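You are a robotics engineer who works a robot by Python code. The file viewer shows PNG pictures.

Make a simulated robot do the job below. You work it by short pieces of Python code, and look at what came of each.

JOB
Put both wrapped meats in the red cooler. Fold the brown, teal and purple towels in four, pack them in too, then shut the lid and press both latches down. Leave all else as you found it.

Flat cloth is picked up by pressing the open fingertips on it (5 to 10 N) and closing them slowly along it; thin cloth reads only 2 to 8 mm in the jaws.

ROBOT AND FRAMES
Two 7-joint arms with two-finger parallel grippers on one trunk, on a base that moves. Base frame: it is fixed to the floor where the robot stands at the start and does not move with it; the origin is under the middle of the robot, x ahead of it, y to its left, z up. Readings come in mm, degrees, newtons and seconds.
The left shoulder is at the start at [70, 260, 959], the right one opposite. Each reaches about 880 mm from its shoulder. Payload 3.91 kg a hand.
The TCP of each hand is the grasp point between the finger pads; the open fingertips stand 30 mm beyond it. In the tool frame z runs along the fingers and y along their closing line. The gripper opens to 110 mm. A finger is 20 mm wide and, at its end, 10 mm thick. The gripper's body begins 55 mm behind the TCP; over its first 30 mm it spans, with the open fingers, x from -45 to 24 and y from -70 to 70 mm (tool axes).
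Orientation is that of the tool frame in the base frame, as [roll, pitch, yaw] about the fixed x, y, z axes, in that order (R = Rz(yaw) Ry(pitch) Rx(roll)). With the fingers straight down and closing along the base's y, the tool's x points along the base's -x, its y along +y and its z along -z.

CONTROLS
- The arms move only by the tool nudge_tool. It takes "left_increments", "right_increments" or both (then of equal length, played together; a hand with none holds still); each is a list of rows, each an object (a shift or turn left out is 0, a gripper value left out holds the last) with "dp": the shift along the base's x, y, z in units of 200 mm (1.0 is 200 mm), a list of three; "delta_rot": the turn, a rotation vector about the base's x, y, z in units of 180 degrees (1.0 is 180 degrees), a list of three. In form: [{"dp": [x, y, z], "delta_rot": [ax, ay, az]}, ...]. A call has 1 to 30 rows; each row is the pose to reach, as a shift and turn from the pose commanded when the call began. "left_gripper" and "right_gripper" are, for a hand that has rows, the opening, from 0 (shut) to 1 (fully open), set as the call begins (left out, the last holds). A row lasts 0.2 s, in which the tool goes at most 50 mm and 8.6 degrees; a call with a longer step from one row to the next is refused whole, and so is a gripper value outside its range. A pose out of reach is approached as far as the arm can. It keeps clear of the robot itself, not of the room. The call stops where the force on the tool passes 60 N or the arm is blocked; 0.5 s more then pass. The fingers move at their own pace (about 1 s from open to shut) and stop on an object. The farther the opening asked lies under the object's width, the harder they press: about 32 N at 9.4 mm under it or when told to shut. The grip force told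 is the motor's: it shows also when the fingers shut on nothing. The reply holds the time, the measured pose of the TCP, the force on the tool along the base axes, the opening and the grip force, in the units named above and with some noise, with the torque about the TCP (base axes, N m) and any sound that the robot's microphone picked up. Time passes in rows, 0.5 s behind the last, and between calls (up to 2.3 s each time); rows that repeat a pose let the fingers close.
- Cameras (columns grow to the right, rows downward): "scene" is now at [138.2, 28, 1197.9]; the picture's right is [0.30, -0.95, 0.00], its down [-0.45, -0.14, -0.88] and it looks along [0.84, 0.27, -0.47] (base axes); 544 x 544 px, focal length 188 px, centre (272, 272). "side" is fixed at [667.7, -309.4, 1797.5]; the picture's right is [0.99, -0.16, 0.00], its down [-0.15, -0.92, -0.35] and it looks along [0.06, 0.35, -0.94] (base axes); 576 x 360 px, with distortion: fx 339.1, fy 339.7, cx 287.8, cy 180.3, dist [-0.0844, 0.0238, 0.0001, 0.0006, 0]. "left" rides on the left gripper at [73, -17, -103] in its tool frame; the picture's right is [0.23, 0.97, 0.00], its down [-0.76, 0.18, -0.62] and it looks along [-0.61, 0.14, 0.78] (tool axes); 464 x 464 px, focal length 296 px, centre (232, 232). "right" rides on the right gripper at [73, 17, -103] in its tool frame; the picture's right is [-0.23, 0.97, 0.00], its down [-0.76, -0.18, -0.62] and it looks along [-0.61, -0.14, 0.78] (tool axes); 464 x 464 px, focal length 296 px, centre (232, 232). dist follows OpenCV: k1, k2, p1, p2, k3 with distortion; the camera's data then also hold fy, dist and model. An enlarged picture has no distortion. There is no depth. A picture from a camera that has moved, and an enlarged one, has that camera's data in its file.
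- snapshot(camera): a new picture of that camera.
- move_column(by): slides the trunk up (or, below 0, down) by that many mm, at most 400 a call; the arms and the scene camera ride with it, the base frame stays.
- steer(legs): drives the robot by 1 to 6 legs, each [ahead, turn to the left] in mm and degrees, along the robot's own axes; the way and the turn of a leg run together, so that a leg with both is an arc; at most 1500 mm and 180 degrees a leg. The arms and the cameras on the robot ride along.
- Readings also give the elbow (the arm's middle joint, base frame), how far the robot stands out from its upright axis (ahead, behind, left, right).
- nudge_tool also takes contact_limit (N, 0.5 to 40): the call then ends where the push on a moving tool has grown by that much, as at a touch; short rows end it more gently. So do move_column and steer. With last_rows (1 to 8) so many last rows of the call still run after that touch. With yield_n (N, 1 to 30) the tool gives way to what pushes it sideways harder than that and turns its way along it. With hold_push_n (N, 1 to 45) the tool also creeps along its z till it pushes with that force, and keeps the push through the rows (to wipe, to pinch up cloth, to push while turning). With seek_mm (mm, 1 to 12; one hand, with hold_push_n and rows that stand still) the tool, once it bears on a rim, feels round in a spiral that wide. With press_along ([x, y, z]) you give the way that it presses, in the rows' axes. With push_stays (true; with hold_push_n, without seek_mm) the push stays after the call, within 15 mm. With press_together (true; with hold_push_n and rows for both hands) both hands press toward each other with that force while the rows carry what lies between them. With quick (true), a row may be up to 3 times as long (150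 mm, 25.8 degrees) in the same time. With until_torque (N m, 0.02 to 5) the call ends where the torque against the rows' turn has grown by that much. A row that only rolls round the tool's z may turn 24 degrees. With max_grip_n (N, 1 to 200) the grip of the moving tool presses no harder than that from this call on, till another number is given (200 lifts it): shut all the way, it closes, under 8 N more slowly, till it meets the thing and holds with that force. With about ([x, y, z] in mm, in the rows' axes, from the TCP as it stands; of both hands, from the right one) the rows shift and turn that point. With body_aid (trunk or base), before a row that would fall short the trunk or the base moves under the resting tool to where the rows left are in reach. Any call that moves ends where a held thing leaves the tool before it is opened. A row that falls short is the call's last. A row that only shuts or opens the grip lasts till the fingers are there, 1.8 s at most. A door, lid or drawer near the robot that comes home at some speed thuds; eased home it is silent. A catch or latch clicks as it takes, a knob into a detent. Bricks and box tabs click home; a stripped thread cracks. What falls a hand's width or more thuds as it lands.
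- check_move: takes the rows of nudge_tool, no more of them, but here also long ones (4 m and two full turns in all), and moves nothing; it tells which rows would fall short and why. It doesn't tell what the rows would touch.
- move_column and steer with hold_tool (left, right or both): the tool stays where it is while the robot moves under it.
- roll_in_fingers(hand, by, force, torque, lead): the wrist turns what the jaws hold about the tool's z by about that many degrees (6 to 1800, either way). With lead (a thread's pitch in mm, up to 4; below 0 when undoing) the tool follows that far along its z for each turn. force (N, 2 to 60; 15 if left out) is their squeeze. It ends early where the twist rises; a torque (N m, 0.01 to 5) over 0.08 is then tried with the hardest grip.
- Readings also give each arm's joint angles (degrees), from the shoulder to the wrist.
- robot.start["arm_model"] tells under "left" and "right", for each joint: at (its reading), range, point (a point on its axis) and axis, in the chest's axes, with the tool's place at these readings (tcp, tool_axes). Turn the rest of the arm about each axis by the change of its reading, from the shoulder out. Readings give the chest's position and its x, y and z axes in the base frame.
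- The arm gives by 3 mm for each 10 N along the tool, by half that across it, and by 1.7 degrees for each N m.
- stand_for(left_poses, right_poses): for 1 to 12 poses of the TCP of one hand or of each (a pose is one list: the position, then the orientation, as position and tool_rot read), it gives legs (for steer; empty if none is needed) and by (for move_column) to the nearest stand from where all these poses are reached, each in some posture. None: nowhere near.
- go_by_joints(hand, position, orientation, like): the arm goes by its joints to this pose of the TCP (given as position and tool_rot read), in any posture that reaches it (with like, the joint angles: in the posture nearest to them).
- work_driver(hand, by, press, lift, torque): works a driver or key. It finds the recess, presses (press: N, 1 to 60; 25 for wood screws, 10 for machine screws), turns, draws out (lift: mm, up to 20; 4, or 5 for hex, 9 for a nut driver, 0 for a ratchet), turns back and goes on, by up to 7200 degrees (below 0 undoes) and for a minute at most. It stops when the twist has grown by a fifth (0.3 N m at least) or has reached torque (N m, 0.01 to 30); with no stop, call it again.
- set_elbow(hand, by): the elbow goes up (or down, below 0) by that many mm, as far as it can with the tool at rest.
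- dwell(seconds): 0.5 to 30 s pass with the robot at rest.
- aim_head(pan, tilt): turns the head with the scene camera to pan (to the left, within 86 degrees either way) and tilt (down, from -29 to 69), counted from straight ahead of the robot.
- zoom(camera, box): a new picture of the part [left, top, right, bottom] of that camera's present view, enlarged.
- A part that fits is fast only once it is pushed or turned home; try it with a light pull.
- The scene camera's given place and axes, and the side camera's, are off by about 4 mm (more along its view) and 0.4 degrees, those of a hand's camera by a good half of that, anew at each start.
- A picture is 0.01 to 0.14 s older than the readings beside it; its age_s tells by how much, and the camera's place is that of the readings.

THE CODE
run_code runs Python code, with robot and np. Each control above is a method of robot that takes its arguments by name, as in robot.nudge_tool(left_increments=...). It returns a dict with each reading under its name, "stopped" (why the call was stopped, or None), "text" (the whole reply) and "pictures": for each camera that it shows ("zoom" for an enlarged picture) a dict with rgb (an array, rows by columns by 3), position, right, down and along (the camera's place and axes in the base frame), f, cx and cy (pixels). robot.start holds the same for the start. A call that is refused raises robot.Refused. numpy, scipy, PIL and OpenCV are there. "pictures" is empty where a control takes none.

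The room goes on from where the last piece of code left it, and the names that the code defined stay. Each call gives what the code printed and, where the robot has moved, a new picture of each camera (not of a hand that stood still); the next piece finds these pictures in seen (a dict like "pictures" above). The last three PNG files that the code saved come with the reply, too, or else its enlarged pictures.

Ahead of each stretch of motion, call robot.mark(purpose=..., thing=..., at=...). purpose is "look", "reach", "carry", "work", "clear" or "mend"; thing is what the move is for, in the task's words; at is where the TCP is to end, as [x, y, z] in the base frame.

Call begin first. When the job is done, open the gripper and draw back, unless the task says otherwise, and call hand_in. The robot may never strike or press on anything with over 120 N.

Request:
begin()

```text
The code runs in /workdir/runs/start0.
time_s: 0.0
left_position: [526.0, 366.2, 1030.9]
left_tool_rot: [179.9, 0.2, 180.0]
left_wrist_force: [0.0, 0.0, 0.0]
left_torque: [0.0, 0.0, 0.0]
left_finger_gap: 110.0
left_gripper_force: 0.0
left_joint angles: [149.4, 22.6, -146.7, 77.0, -83.6, 55.9, 119.4]
left_elbow: [273.0, 390.0, 1252.0]
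right_position: [311.5, -55.7, 1033.1]
right_tool_rot: [180.0, 0.1, 180.0]
right_wrist_force: [0.0, 0.0, 0.0]
right_torque: [0.0, 0.0, 0.0]
right_finger_gap: 110.0
right_gripper_force: 0.1
right_joint angles: [155.8, 12.9, -99.2, 116.3, -58.2, 58.9, -154.2]
right_elbow: [229.0, -315.0, 1300.0]
trunk travel left (down, up): [-469.0, 471.0]
robot x, y, heading: [0.2, -4.3, 0.0]
stands out: [580.0, 280.0, 470.0, 380.0]
chest position: [0.2, 0.1, 959.0]
chest axes: [[1.0, 0.0, -0.0001], [0.0, 1.0, -0.0001], [0.0001, 0.0001, 1.0]]
head pan, tilt: [17.6, 27.8]
at 0 s; pictures: scene, right, left, side
```

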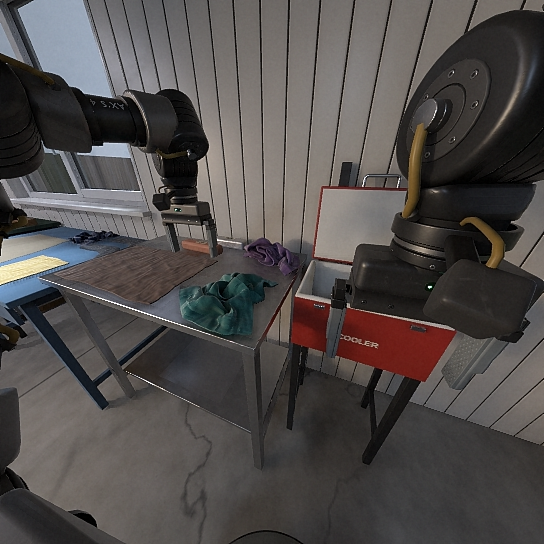

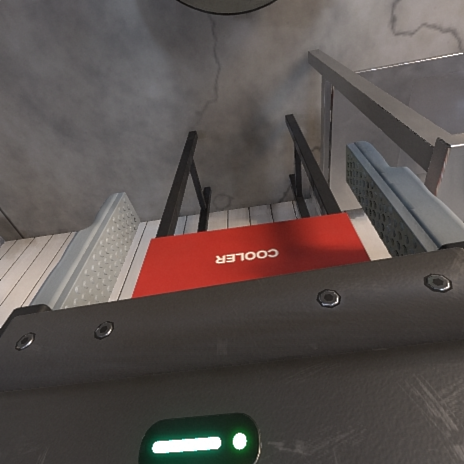

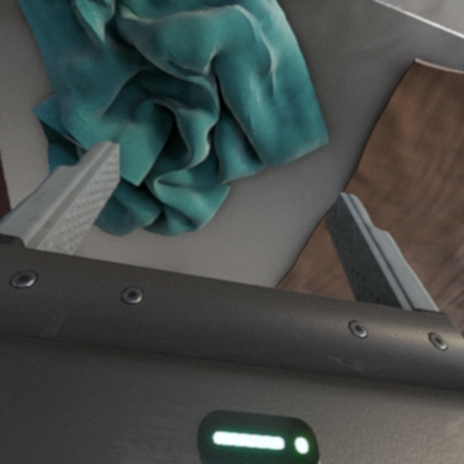

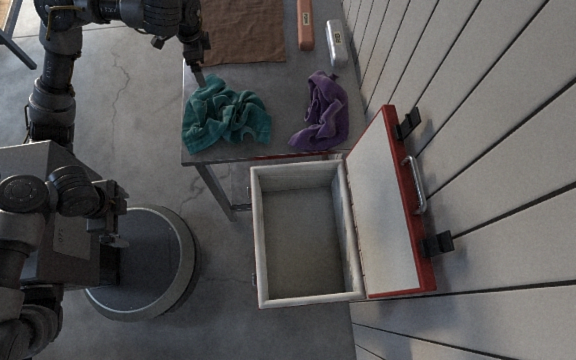

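```python
from PIL import Image
import pprint
s=robot.start
print(s.keys())
for k,p in s['pictures'].items():
    print(k,{a:b for a,b in p.items() if a!='rgb'})
pprint.pprint(s['arm_model'])
z1=robot.zoom(camera='scene',box=[20,200,320,380])
z2=robot.zoom(camera='side',box=[170,0,380,170])
z3=robot.zoom(camera='side',box=[230,90,480,320])
print(z1.keys())
```

```text
dict_keys(['stopped', 'text', 'time_s', 'left_position', 'left_tool_rot', 'left_wrist_force', 'left_torque', 'left_finger_gap', 'left_gripper_force', 'left_joint angles', 'left_elbow', 'right_position', 'right_tool_rot', 'right_wrist_force', 'right_torque', 'right_finger_gap', 'right_gripper_force', 'right_joint angles', 'right_elbow', 'trunk travel left (down, up)', 'robot x, y, heading', 'stands out', 'chest position', 'chest axes', 'head pan, tilt', 'pictures', 'arm_model'])
scene {'position': array([ 138.2,   28. , 1197.9]), 'right': array([ 0.3017, -0.9534,  0.    ]), 'down': array([-0.4455, -0.141 , -0.8841]), 'along': array([ 0.8429,  0.2667, -0.4673]), 'f': 187.5, 'cx': 272.0, 'cy': 272.0, 'age_s': 0.039}
right {'position': array([ 238.1,  -38.2, 1135.9]), 'right': array([2.269e-01, 9.740e-01, 3.000e-04]), 'down': array([ 0.7614, -0.1775,  0.6234]), 'along': array([ 0.6073, -0.1411, -0.7819]), 'f': 296.2, 'cx': 232.0, 'cy': 232.0, 'age_s': 0.043}
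left {'position': array([ 452.7,  349.3, 1133.1]), 'right': array([-0.2271,  0.9739,  0.0011]), 'down': array([0.7601, 0.1765, 0.6255]), 'along': array([ 0.6089,  0.1429, -0.7802]), 'f': 296.2, 'cx': 232.0, 'cy': 232.0, 'age_s': 0.023}
side {'position': array([ 667.7, -309.4, 1797.5]), 'right': array([ 0.9878, -0.156 ,  0.    ]), 'down': array([-0.1459, -0.9238, -0.3541]), 'along': array([ 0.0552,  0.3498, -0.9352]), 'f': 339.1, 'cx': 287.8, 'cy': 180.3, 'fy': 339.7, 'dist': array([-0.0844,  0.0238,  0.0001,  0.0006,  0.    ]), 'model': 'radial', 'age_s': 0.045}
{'left': {'at': [149.41, 22.56, -146.66, 77.01, -83.65, 55.86, 119.41],
          'axis': [[0.0, -1.0, -0.0001],
                   [-0.8609, 0.0, 0.5088],
                   [-0.4698, -0.3836, -0.795],
                   [0.3101, 0.7715, -0.5555],
                   [-0.272, -0.4879, -0.8294],
                   [-0.8711, 0.4912, -0.0033],
                   [-0.0044, -0.0011, 1.0]],
          'point': [[69.9, 187.7, 0.1],
                    [69.9, 260.1, 0.1],
                    [123.2, 303.6, 90.4],
                    [273.3, 389.5, 293.4],
                    [493.1, 309.9, 305.5],
                    [524.8, 365.8, 262.2],
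                    [525.1, 365.9, 207.2]],
          'range': [[-66.0, 170.0],
                    [-23.0, 147.0],
                    [-147.0, 147.0],
                    [2.0, 144.0],
                    [-84.0, 84.0],
                    [-115.0, 115.0],
                    [-172.0, 172.0]],
          'slides': [False, False, False, False, False, False, False],
          'tcp': [525.7, 366.0, 72.2],
          'tool_axes': [[-1.0, 0.0001, -0.0044],
                        [0.0001, 1.0, 0.0011],
                        [0.0044, 0.0011, -1.0]]},
 'right': {'at': [155.79, 12.9, -99.24, 116.26, -58.23, 58.91, -154.17],
           'axis': [[0.0, -1.0, -0.0001],
                    [0.9121, 0.0, -0.4099],
                    [0.3996, -0.2234, 0.8891],
                    [-0.8856, 0.1564, 0.4373],
                    [0.4631, 0.2253, 0.8572],
                    [-0.4361, 0.8999, -0.001],
                    [0.0018, -0.0002, -1.0]],
           'point': [[69.9, -187.9, 0.1],
                     [69.9, -260.2, 0.1],
                     [115.2, -285.6, 101.0],
                     [228.4, -314.9, 340.7],
                     [251.0, -84.8, 304.1],
                     [310.8, -55.8, 264.2],
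                     [310.9, -55.9, 209.2]],
           'range': [[-66.0, 170.0],
                     [-23.0, 147.0],
                     [-147.0, 147.0],
                     [2.0, 144.0],
                     [-84.0, 84.0],
                     [-115.0, 115.0],
                     [-172.0, 172.0]],
           'slides': [False, False, False, False, False, False, False],
           'tcp': [311.2, -55.9, 74.2],
           'tool_axes': [[-1.0, -0.0004, -0.0018],
                         [-0.0004, 1.0, -0.0002],
                         [0.0018, -0.0002, -1.0]]}}
dict_keys(['stopped', 'text', '1.81 times; it has an f, cx and cy of its own', 'pictures'])
at 0 s; pictures: 002_zoom.png, 003_zoom.png, 004_zoom.png
```

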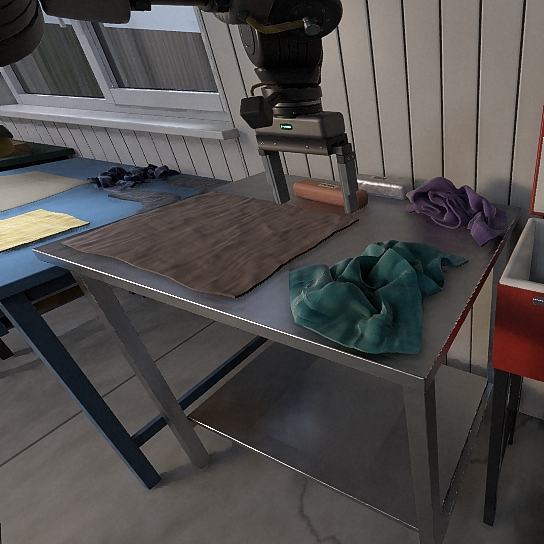

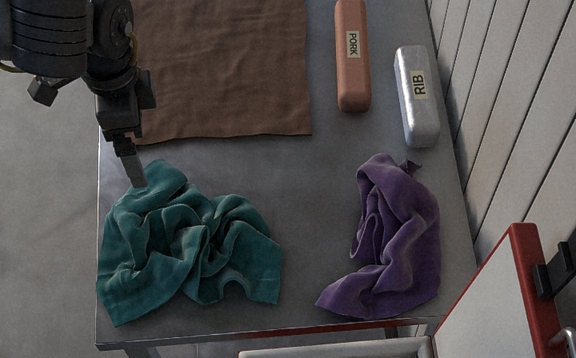

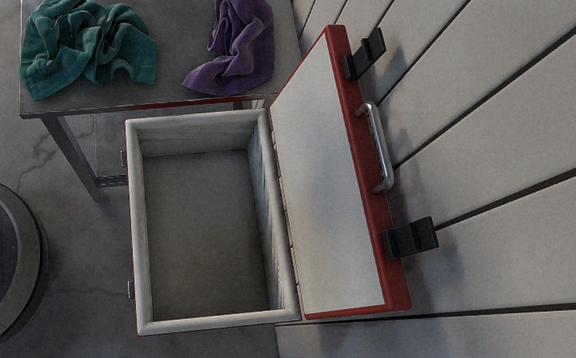

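```python
import cv2, os
from scipy.spatial.transform import Rotation as Rot
np.set_printoptions(precision=1,suppress=True,linewidth=160)
def ray(p,u,v):
    fx=p['f']; fy=p.get('fy',fx)
    x=(u-p['cx'])/fx; y=(v-p['cy'])/fy
    if 'dist' in p and p['dist'] is not None:
        K=np.array([[fx,0,p['cx']],[0,fy,p['cy']],[0,0,1.]])
        x,y=cv2.undistortPoints(np.array([[[u,v]]],float),K,np.array(p['dist'],float))[0,0]
    d=x*np.array(p['right'])+y*np.array(p['down'])+np.array(p['along'])
    return np.array(p['position'],float),d/np.linalg.norm(d)
def onz(p,u,v,z):
    o,d=ray(p,u,v); return o+d*(z-o[2])/d[2]
def onplane(p,u,v,P,n):
    o,d=ray(p,u,v); n=np.array(n,float); return o+d*((np.array(P)-o)@n)/(d@n)
def proj(p,P):
    P=np.atleast_2d(np.array(P,float))-np.array(p['position'])
    X=P@np.array(p['right']);Y=P@np.array(p['down']);Z=P@np.array(p['along'])
    x=X/Z;y=Y/Z
    if 'dist' in p and p['dist'] is not None:
        k1,k2,p1,p2,k3=p['dist']; r2=x*x+y*y; rad=1+k1*r2+k2*r2**2+k3*r2**3
        x,y=x*rad+2*p1*x*y+p2*(r2+2*x*x), y*rad+p1*(r2+2*y*y)+2*p2*x*y
    out=np.stack([p['cx']+p['f']*x,p['cy']+p.get('fy',p['f'])*y],-1)
    out[Z<=0]=-1e4
    return out if len(out)>1 else out[0]
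def tri(*obs):
    A=np.zeros((3,3));b=np.zeros(3);rs=[]
    for p,u,v in obs:
        o,d=ray(p,u,v);M=np.eye(3)-np.outer(d,d);A+=M;b+=M@o;rs.append((o,M))
    X=np.linalg.solve(A,b)
    return X,[round(float(np.linalg.norm(M@(X-o))),1) for o,M in rs]
def zm(cam,box):
    return robot.zoom(camera=cam,box=[float(b) for b in box])['pictures']['zoom']
def snap(cam):
    return robot.snapshot(camera=cam)['pictures'][cam]
def save(img,name,scale=1,gain=1.0):
    a=img['rgb'] if isinstance(img,dict) else img
    if gain!=1: a=(255*(np.clip(a/255.,0,1)**(1/gain))).astype(np.uint8)
    if scale!=1: a=cv2.resize(a,None,fx=scale,fy=scale,interpolation=cv2.INTER_CUBIC)
    Image.fromarray(a).save(name)
def ortho(p,x0,x1,y0,y1,z,res=1.0,grid=50,gain=1.4):
    # top view: picture's up = +x, picture's left = +y
    xs=np.arange(x1,x0,-res); ys=np.arange(y1,y0,-res)
    XX,YY=np.meshgrid(xs,ys,indexing='ij')
    uv=proj(p,np.stack([XX.ravel(),YY.ravel(),np.full(XX.size,z)],-1)).reshape(XX.shape+(2,)).astype(np.float32)
    a=cv2.remap(p['rgb'],uv[...,0]-0.5,uv[...,1]-0.5,cv2.INTER_CUBIC)
    a=(255*(np.clip(a/255.,0,1)**(1/gain))).astype(np.uint8).copy()
    if grid:
        b=a.copy()
        for x in np.arange(np.ceil(x0/grid)*grid,x1,grid):
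            r=int(round((x1-x)/res)); cv2.line(b,(0,r),(b.shape[1],r),(255,255,0),1)
        for y in np.arange(np.ceil(y0/grid)*grid,y1,grid):
            c=int(round((y1-y)/res)); cv2.line(b,(c,0),(c,b.shape[0]),(255,255,0),1)
        a=cv2.addWeighted(a,0.8,b,0.2,0)
        for x in np.arange(np.ceil(x0/grid)*grid,x1,grid):
            r=int(round((x1-x)/res)); cv2.putText(a,str(int(x)),(2,r-2),0,0.38,(255,255,0),1)
        for y in np.arange(np.ceil(y0/grid)*grid,y1,grid):
            c=int(round((y1-y)/res)); cv2.putText(a,str(int(y)),(c+2,11),0,0.38,(255,255,0),1)
    return a
S0=s['pictures']
a1=zm('scene',[30,230,130,330]); a2=zm('scene',[170,260,290,380]); a3=zm('scene',[170,200,320,350])
save(a1,'a1.png',1.5,1.3);save(a2,'a2.png',1.5,1.3);save(a3,'a3.png',1.5,1.3)
```

```text
at 0 s; pictures: a1.png, a2.png, a3.png
```

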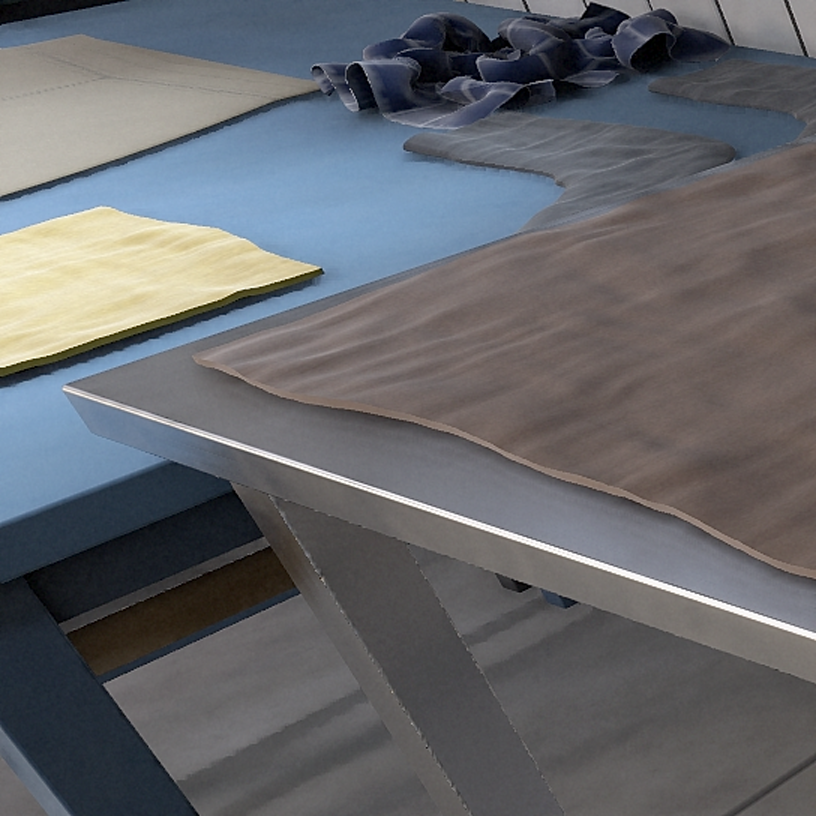

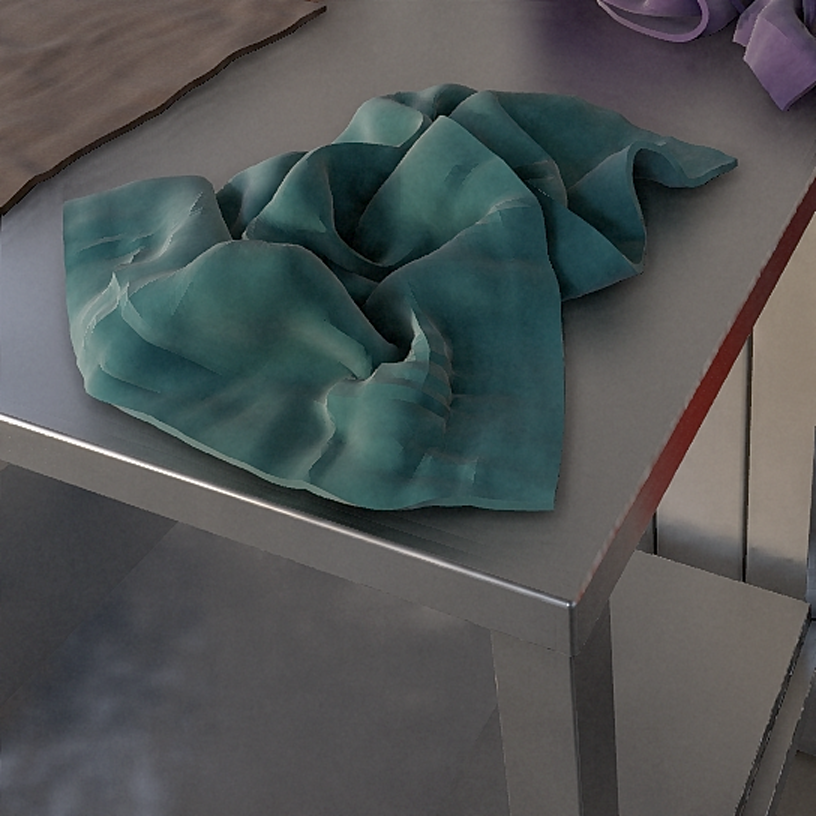

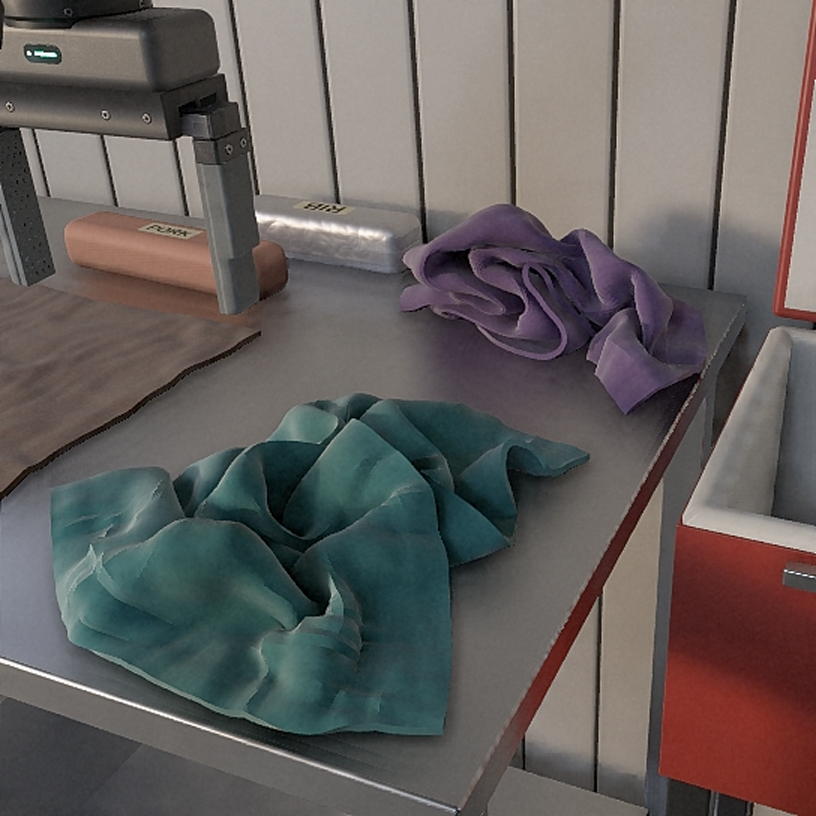

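```python
b1=zm('side',[170,70,290,175]); b2=zm('side',[270,50,370,170]); b3=zm('side',[235,140,380,320])
save(b1,'b1.png',1.7,1.4);save(b2,'b2.png',1.7,1.4);save(b3,'b3.png',1.7,1.4)
print(b1['rgb'].shape,b1['f'],b1['cx'],b1['cy'])
```

```text
(358, 576, 3) 1135.9 485.4 376.1
at 0 s; pictures: b1.png, b2.png, b3.png
```

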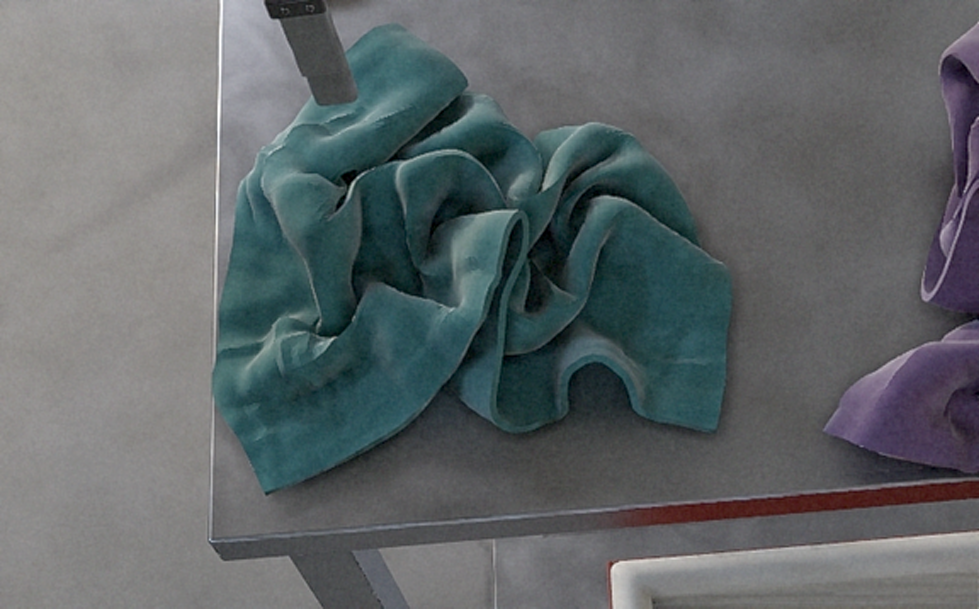

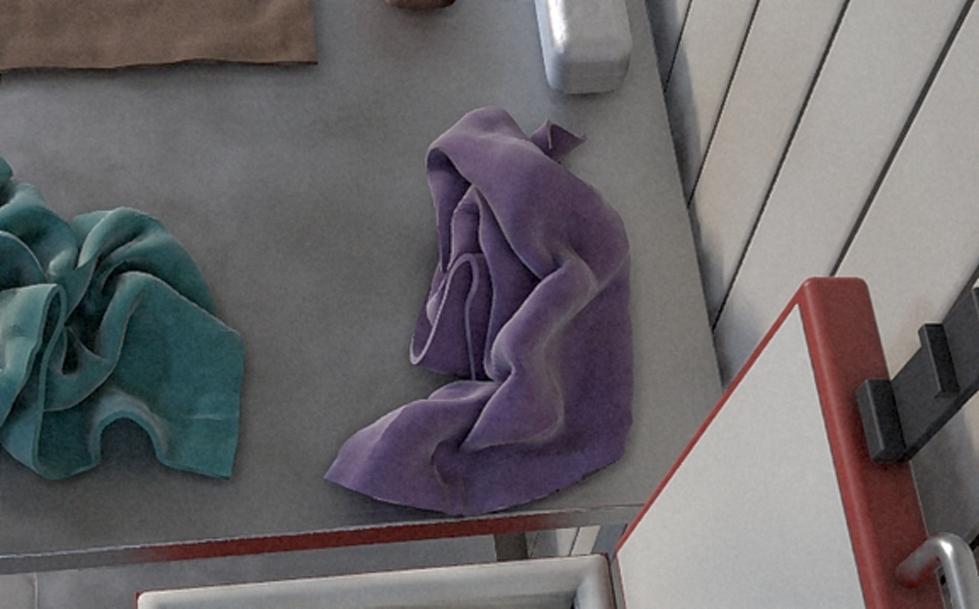

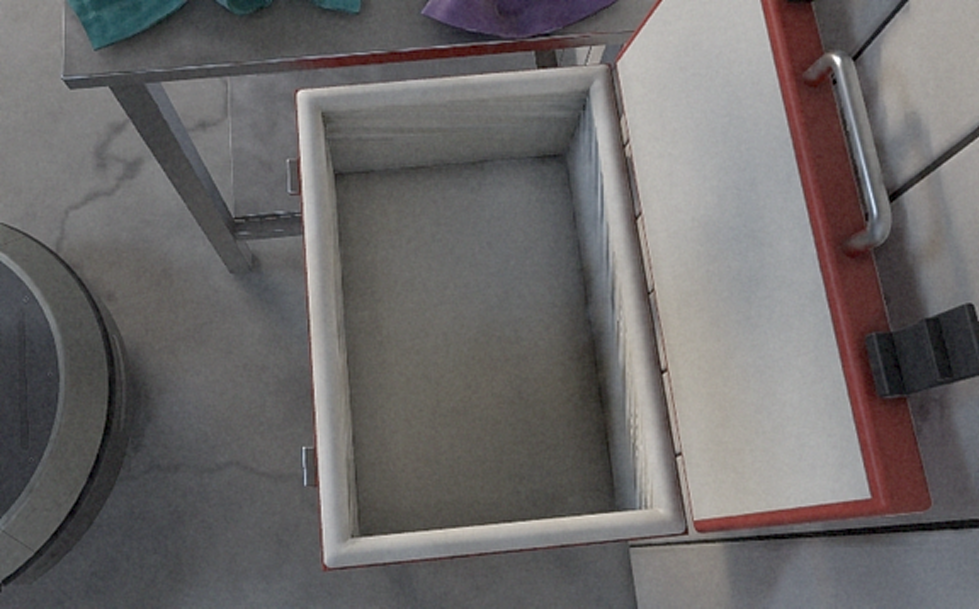

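```python
print('table corner',tri((a2,572/1.5,603/1.5),(b1,210/1.7,541/1.7)))
print('teal c1',tri((a2,555/1.5,510/1.5),(b1,266/1.7,493/1.7)))
print('teal c2',tri((a2,736/1.5,162/1.5),(b1,716/1.7,431/1.7)))
print('brown c',tri((a2,326/1.5,8/1.5),(b2,317/1.7,63/1.7)))
print('purple c',tri((a3,627/1.5,413/1.5),(b2,325/1.7,478/1.7)))
print('cooler near left',tri((a3,682/1.5,524/1.5),(b3,297/1.7,92/1.7)))
c1=zm('scene',[280,150,460,330]); c2=zm('scene',[280,250,460,430]); c3=zm('side',[180,0,380,100])
save(c1,'c1.png',1.6,1.3);save(c2,'c2.png',1.6,1.3);save(c3,'c3.png',1.7,1.4)
```

```text
table corner (array([406.2, 154.6, 846. ]), [0.7, 0.7])
teal c1 (array([438.6, 175.1, 850.4]), [0.3, 0.3])
teal c2 (array([683.7, 176. , 851.1]), [1.7, 1.7])
brown c (array([785.9, 482.1, 852.2]), [1.6, 1.6])
purple c (array([741.9, 165.2, 854.1]), [1.6, 1.6])
cooler near left (array([618.2, 102.2, 857.6]), [1.5, 1.5])
at 0 s; pictures: c1.png, c2.png, c3.png
```

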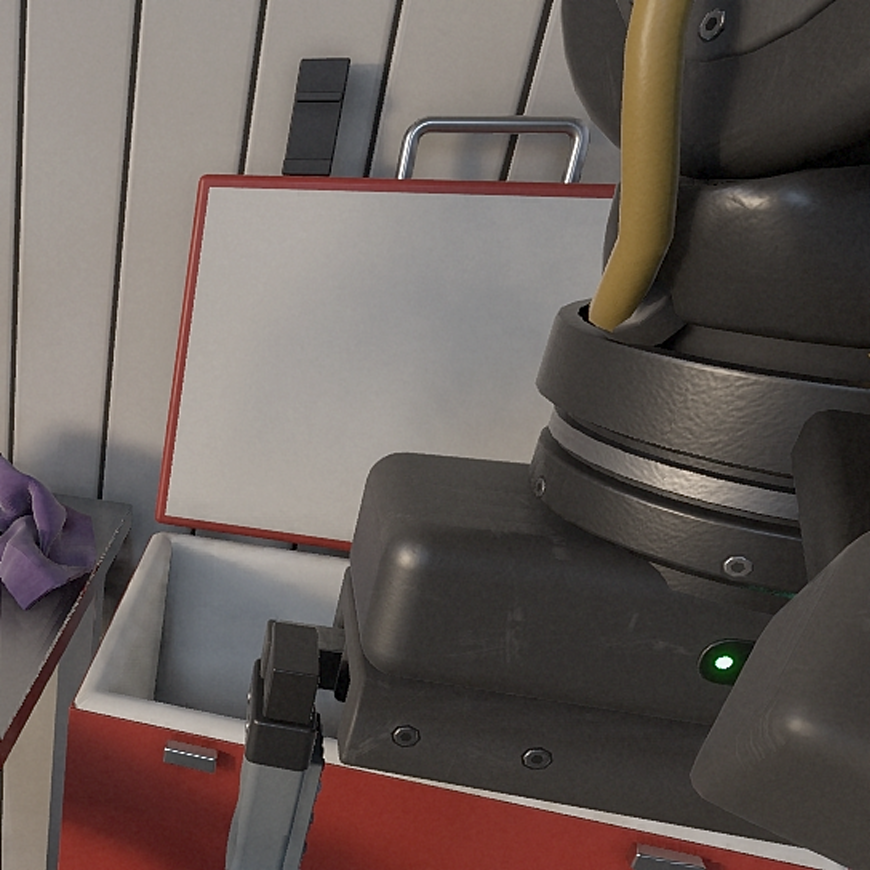

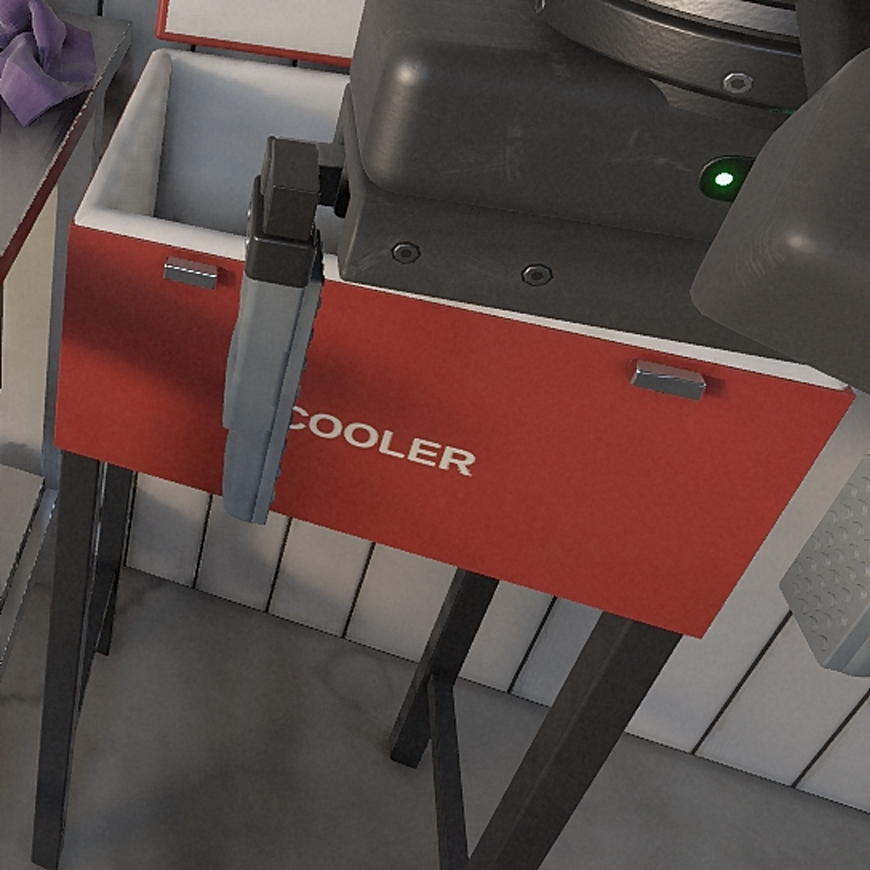

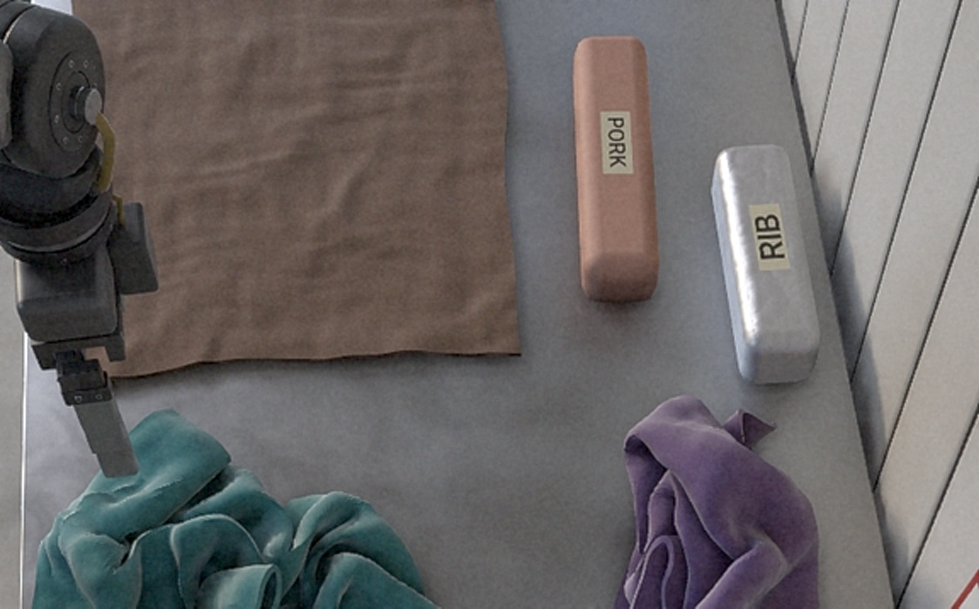

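```python
ZT=847
side0=zm('side',[150,0,400,200])
sc0=zm('scene',[20,170,320,380])
o1=ortho(side0,350,1100,100,1100,ZT+2,1.2); o2=ortho(sc0,350,1100,100,1100,ZT+2,1.2)
save(o1,'o1.png');save(o2,'o2.png')
print('cooler NR',tri((c2,852/1.6,392/1.6),(b3,324/1.7,570/1.7)))
print('cooler FL',tri((c2,160/1.6,49/1.6),(b3,608/1.7,66/1.7)))
for n,(u,v) in dict(NL=(297,92),NR=(324,570),FR=(686,532),FL=(611,65),iNL=(322,112),iNR=(352,538),iFR=(654,508),iFL=(589,91)).items():
    print(n,onz(b3,u/1.7,v/1.7,858))
print('bottom NL', onplane(c2,55/1.6,447/1.6,[618,102,858],[1,-0.15,0]),'bottom NR',onplane(c2,702/1.6,638/1.6,[618,102,858],[1,-0.15,0]))
for zf in (660,680,700):
    print(zf,[onz(b3,u/1.7,v/1.7,zf) for u,v in [(336,174),(565,155)]])
print('lid top left',tri((c1,203/1.6,177/1.6),(b2,805/1.7,282/1.7)))
print('table far corner',onz(a3,746/1.5,296/1.5,ZT),'near left',onz(a1,64/1.5,388/1.5,ZT))
print('brown NL',onz(a1,193/1.5,357/1.5,ZT+4))
```

```text
cooler NR (array([ 593. , -300.5,  857.4]), [2.6, 2.6])
cooler FL (array([899.4,  81. , 863.2]), [1.3, 1.3])
NL [618.  100.4 858. ]
NR [ 591.6 -302.6  858. ]
FR [ 875.5 -319.3  858. ]
FL [903.4  82.3 858. ]
iNL [637.9  77.6 858. ]
iNR [ 616.1 -282.8  858. ]
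iFR [ 854.8 -297.9  858. ]
iFL [878.3  60.3 858. ]
bottom NL [618.6 106.3 654.4] bottom NR [ 561.3 -276.   694.3]
660 [array([637.4,  86.4, 660. ]), array([881.9,  69.5, 660. ])]
680 [array([637.9,  79.4, 680. ]), array([878.1,  62.8, 680. ])]
700 [array([638.5,  72.5, 700. ]), array([874.4,  56.2, 700. ])]
lid top left (array([ 945.9,   80.8, 1150.3]), [2.5, 2.5])
table far corner [997.4 120.4 847. ] near left [ 460.2 1061.5  847. ]
brown NL [ 493.7 1031.7  851. ]
at 0 s; pictures: o1.png, o2.png
```

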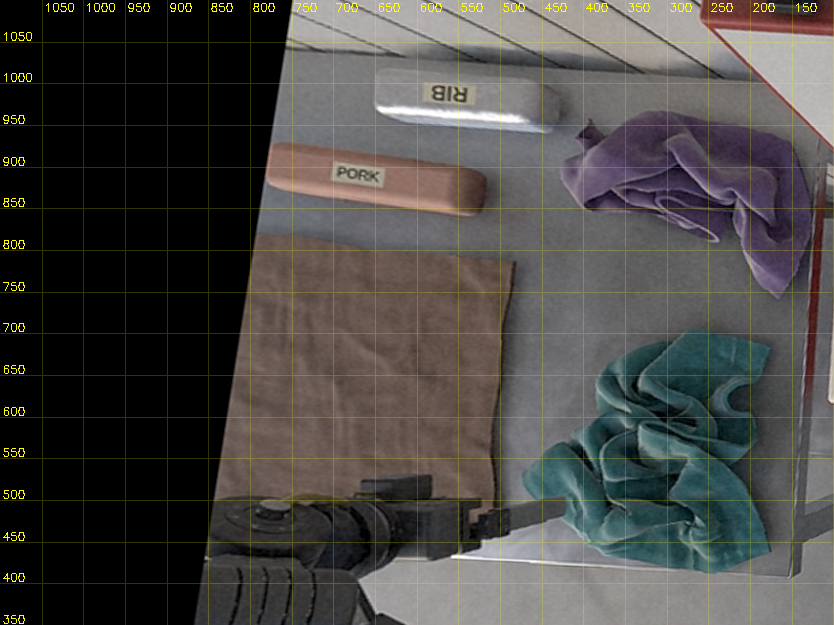

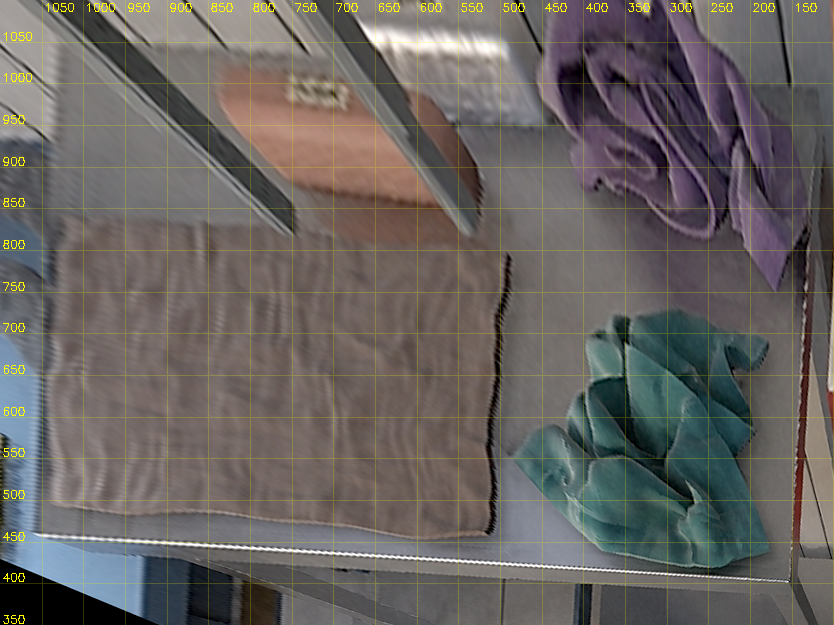

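```python
from scipy.optimize import least_squares
AM=s['arm_model']
def rotm(ax,a):
    x,y,z=ax; c=np.cos(a); s_=np.sin(a); C=1-c
    return np.array([[c+x*x*C,x*y*C-z*s_,x*z*C+y*s_],[y*x*C+z*s_,c+y*y*C,y*z*C-x*s_],[z*x*C-y*s_,z*y*C+x*s_,c+z*z*C]])
_AM={h:dict(at=np.array(AM[h]['at']),ax=[np.array(a)/np.linalg.norm(a) for a in AM[h]['axis']],pt=np.array(AM[h]['point']),rg=np.array(AM[h]['range']),tcp=np.array(AM[h]['tcp']),R=Rot.from_matrix(np.array(AM[h]['tool_axes']).T).as_matrix()) for h in AM}
def fk(h,q,full=False):
    m=_AM[h]; R=np.eye(3); t=np.zeros(3); pts=[];axs=[]
    for i in range(7):
        pts.append(R@m['pt'][i]+t); axs.append(R@m['ax'][i])
        Ri=rotm(m['ax'][i],np.radians(q[i]-m['at'][i])); ti=m['pt'][i]-Ri@m['pt'][i]
        t=R@ti+t; R=R@Ri
    P=R@m['tcp']+t; Rt=R@m['R']
    return (P,Rt,np.array(pts),np.array(axs)) if full else (P,Rt)
def Rz(a): return rotm((0,0,1),np.radians(a))
def Ry(a): return rotm((0,1,0),np.radians(a))
def Rx(a): return rotm((1,0,0),np.radians(a))
def ik(h,P,R,stand,q0=None,it=80):
    # stand=(x,y,heading,chest z)
    m=_AM[h]; Rb=Rz(stand[2]); Pl=Rb.T@(np.array(P,float)-np.array([stand[0],stand[1],stand[3]])); Rl=Rb.T@R
    q=np.array(m['at'] if q0 is None else q0,float); lo=m['rg'][:,0]+1;hi=m['rg'][:,1]-1; q=np.clip(q,lo,hi)
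    for k in range(it):
        p,r,pts,axs=fk(h,q,True)
        e=np.r_[Pl-p,200*Rot.from_matrix(Rl@r.T).as_rotvec()]
        if np.linalg.norm(e)<0.3: break
        J=np.vstack([np.cross(axs,p-pts).T,200*axs.T])
        n=np.linalg.norm(e); es=e*min(1,60/n)
        act=np.ones(7)
        for _ in range(3):
            Ja=J*act; dq=np.degrees(Ja.T@np.linalg.solve(Ja@Ja.T+200*np.eye(6),es))
            bad=((q<=lo+1e-6)&(dq<0))|((q>=hi-1e-6)&(dq>0))
            if not bad.any(): break
            act[bad]=0
        q=np.clip(q+dq,lo,hi)
    return q,float(np.linalg.norm(e))
RD=np.diag([-1.,1,-1])
def ori(yaw=0,lean=0,leandir=0):
    # fingers down, turned by yaw (0: closing along y, camera toward -x); then fingertips lean by 'lean' deg toward direction leandir
    a=np.radians(leandir); ax=np.array([np.sin(a),-np.cos(a),0])
    return rotm(ax,np.radians(lean))@Rz(yaw)@RD
def eul(R): return [float(v) for v in Rot.from_matrix(R).as_euler('xyz',degrees=True)]
print(ori(0,30,0)[:,2])
for h in ('left','right'):
    pt=_AM[h]['pt']; print(h,[round(np.linalg.norm(pt[i+1]-pt[i])) for i in range(6)])
# max wrist reach
best=0
for q4 in range(2,40,2):
    q=_AM['left']['at'].copy(); q[3]=q4
    p,r,pts,axs=fk('left',q,True); print(q4,round(np.linalg.norm(pts[5]-pts[1])),end='; ')
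print()
m1=zm('side',[285,0,360,75]); m2=zm('scene',[175,222,255,272]); save(m1,'m1.png',1.7,1.3); save(m2,'m2.png',1.6,1.3)
```

```text
[ 0.5  0.  -0.9]
left [72, 114, 267, 234, 77, 55]
right [72, 113, 267, 234, 78, 55]
2 625; 4 626; 6 626; 8 627; 10 627; 12 627; 14 627; 16 627; 18 626; 20 626; 22 625; 24 624; 26 623; 28 621; 30 620; 32 618; 34 616; 36 614; 38 612;
at 0 s; pictures: m1.png, m2.png
```

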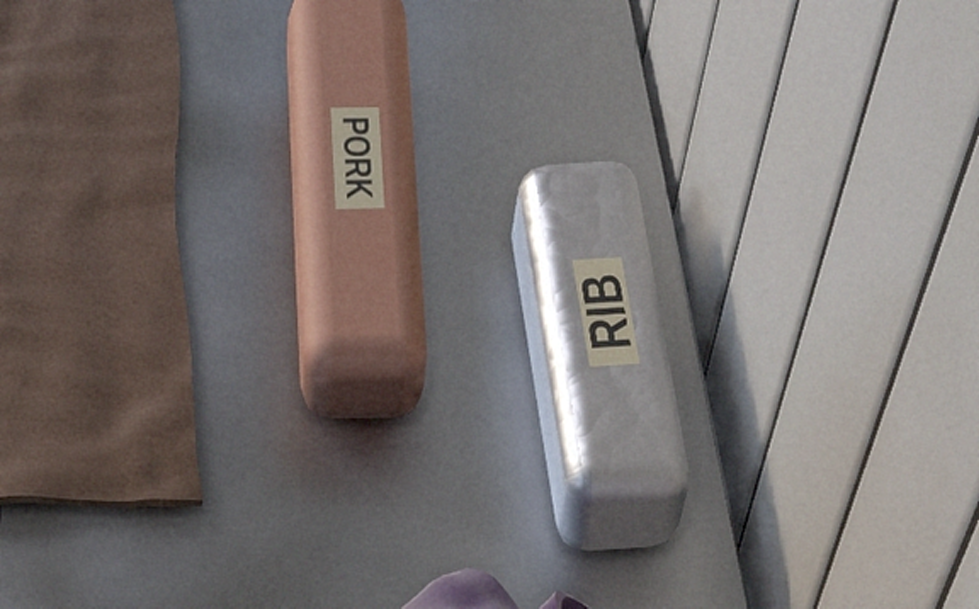

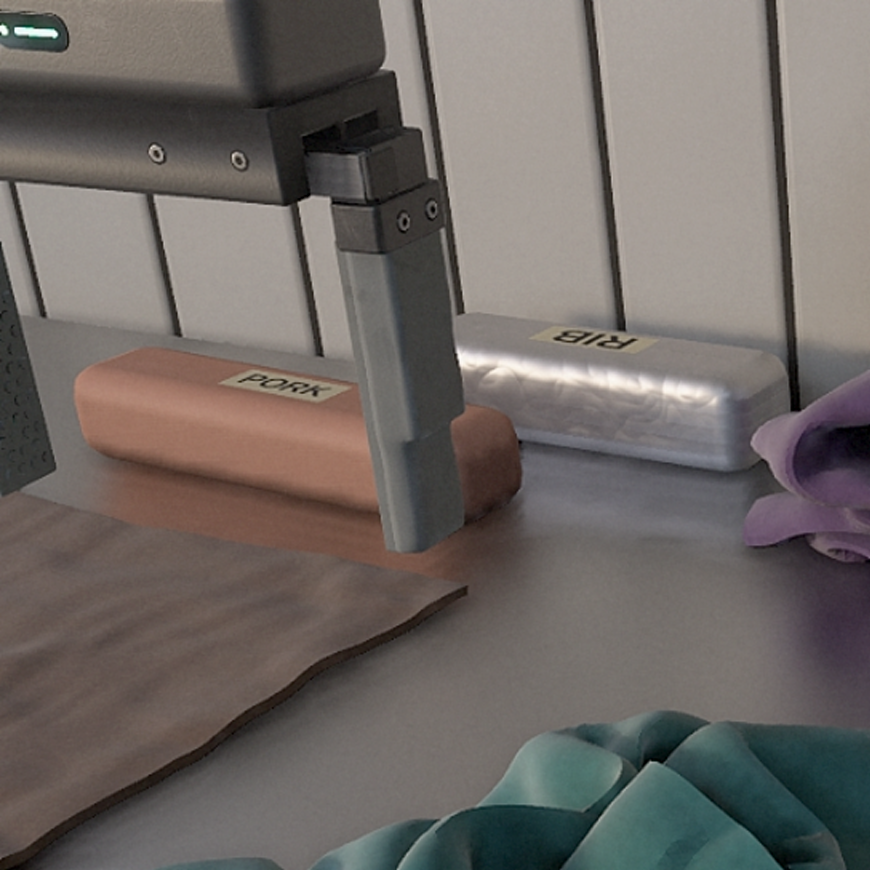

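```python
# pork label corners
print(tri((m1,331/1.7,108/1.7),(m2,219/1.6,383/1.6)),tri((m1,336/1.7,209/1.7),(m2,316/1.6,402/1.6)),tri((m1,378/1.7,107/1.7),(m2,252/1.6,370/1.6)))
print(tri((m1,574/1.7,260/1.7),(m2,530/1.6,338/1.6)),tri((m1,590/1.7,366/1.7),(m2,632/1.6,353/1.6)),tri((m1,639/1.7,364/1.7),(m2,657/1.6,340/1.6)))
save(ortho(c3,800,1080,380,800,895,0.6,gain=1.2),'o1.png')
best=0
for q5 in range(-84,85,12):
    bb=0
    for q4 in range(2,60,2):
        q=_AM['left']['at'].copy(); q[3]=q4;q[4]=q5
        p,r,pts,axs=fk('left',q,True); bb=max(bb,np.linalg.norm(pts[5]-pts[1]))
    print(q5,round(bb),end='; ')
print()
# wall plane from the floor line
w=zm('scene',[290,350,544,480]); save(w,'w.png',1.5,1.3)
```

```text
(array([873.8, 659.4, 892.7]), [1.8, 1.8]) (array([865.8, 601.6, 892. ]), [2.5, 2.5]) (array([895.2, 657.6, 892.1]), [2.1, 2.1])
(array([964. , 551.1, 896.7]), [2.2, 2.2]) (array([959. , 493.5, 896. ]), [2.9, 2.9]) (array([980.4, 491.4, 896. ]), [3.0, 3.0])
-84 627; -72 642; -60 656; -48 668; -36 678; -24 685; -12 689; 0 691; 12 689; 24 685; 36 678; 48 668; 60 656; 72 642; 84 627;
at 0 s; pictures: o1.png, w.png
```

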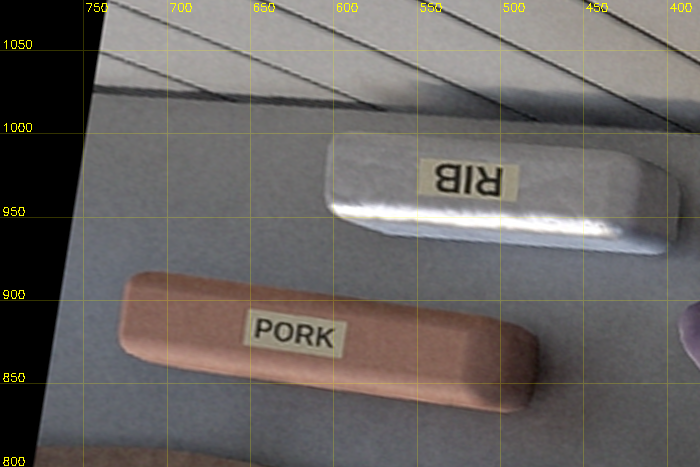

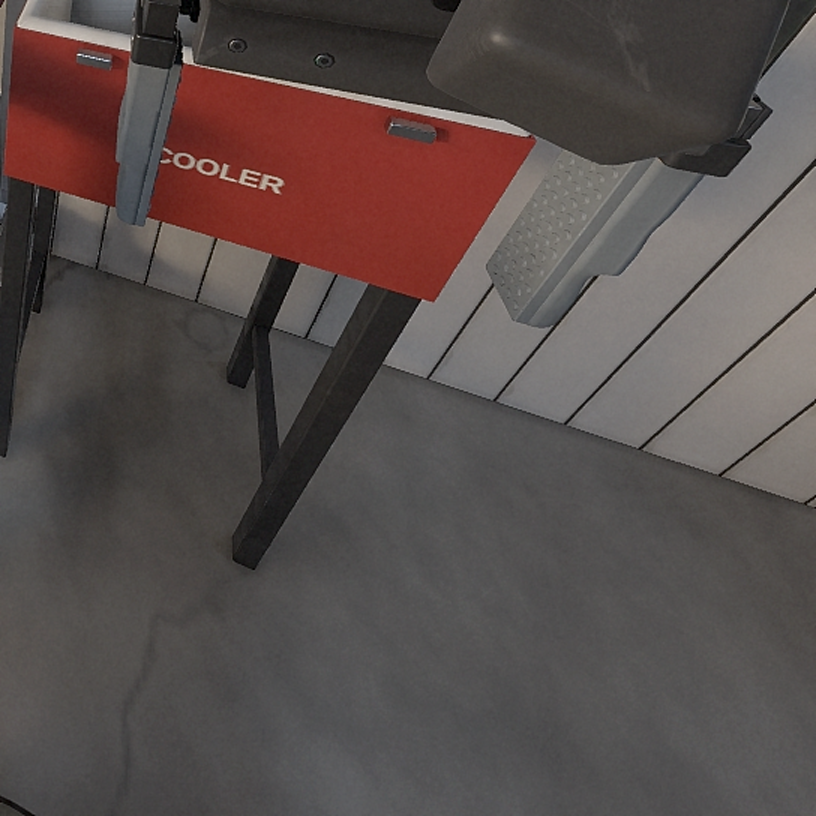

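```python
for u,v in [(100,268),(430,379),(565,424),(720,475)]: print('wall',onz(w,u/1.5,v/1.5,0))
print('cooler leg',onz(w,255/1.5,569/1.5,0), 'table leg',onz(S0['scene'],262,469,0),onz(S0['scene'],131,399,0))
TH=-3.6
def ikm(h,P,R,stand,n=4,seed=0):
    rng=np.random.default_rng(seed); best=None
    for k in range(n):
        q0=None if k==0 else _AM[h]['at']+rng.normal(0,35,7)
        q,e=ik(h,P,R,stand,q0)
        if best is None or e<best[1]: best=(q,e)
        if e<0.5: break
    return best
def meat_ori(axyaw,side,fwd,flip=1):
    # closing line across the meat; side: fingertips lean along the meat's axis (+y), fwd: toward +x
    return Rz(axyaw)@Ry(-fwd)@Rx(side)@Rz(90*flip)@RD
for st in [(170,-20,-10),(170,-20,-25),(150,50,-25),(125,130,-25),(125,130,-40),(125,200,-40),(125,260,-45)]:
  for cz in (1000,1080):
    stand=st+(cz,); out=[]
    for flip in (1,-1):
        out.append([round(ikm('left',P,R,stand,2)[1]) for P,R in [([972,518,884],meat_ori(-4.3,30,0,flip)),([880,625,882],meat_ori(-7.6,30,0,flip)),([790,-110,712],meat_ori(TH,-15,0,flip)),([700,-110,712],meat_ori(TH,-15,0,flip))]])
    print(stand,out)
```

```text
wall [1015.5  -46.3    0. ]
wall [ 976.1 -632.9    0. ]
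wall [ 963.9 -826.     0. ]
wall [  952.7 -1023.      0. ]
cooler leg [ 608.2 -297.     0. ] table leg [446.  173.3   0. ] [ 491.3 1025.9    0. ]
(170, -20, -10, 1000) [[54, 31, 40, 102], [90, 26, 0, 0]]
(170, -20, -10, 1080) [[53, 11, 28, 63], [134, 15, 0, 0]]
(170, -20, -25, 1000) [[38, 0, 153, 194], [43, 0, 0, 0]]
(170, -20, -25, 1080) [[20, 0, 78, 125], [31, 0, 0, 0]]
(150, 50, -25, 1000) [[27, 3, 6, 185], [43, 3, 0, 0]]
(150, 50, -25, 1080) [[25, 1, 43, 0], [37, 0, 0, 0]]
(125, 130, -25, 1000) [[39, 23, 14, 64], [89, 10, 0, 0]]
(125, 130, -25, 1080) [[43, 18, 3, 51], [47, 0, 0, 0]]
(125, 130, -40, 1000) [[28, 57, 3, 196], [28, 50, 0, 0]]
(125, 130, -40, 1080) [[10, 29, 0, 0], [4, 24, 0, 0]]
(125, 200, -40, 1000) [[50, 81, 0, 4], [37, 79, 0, 0]]
(125, 200, -40, 1080) [[33, 59, 21, 67], [4, 40, 0, 0]]
(125, 260, -45, 1000) [[71, 110, 23, 67], [57, 109, 0, 0]]
(125, 260, -45, 1080) [[31, 85, 11, 0], [15, 67, 0, 0]]
at 0 s; pictures: none, as the robot has not moved
```

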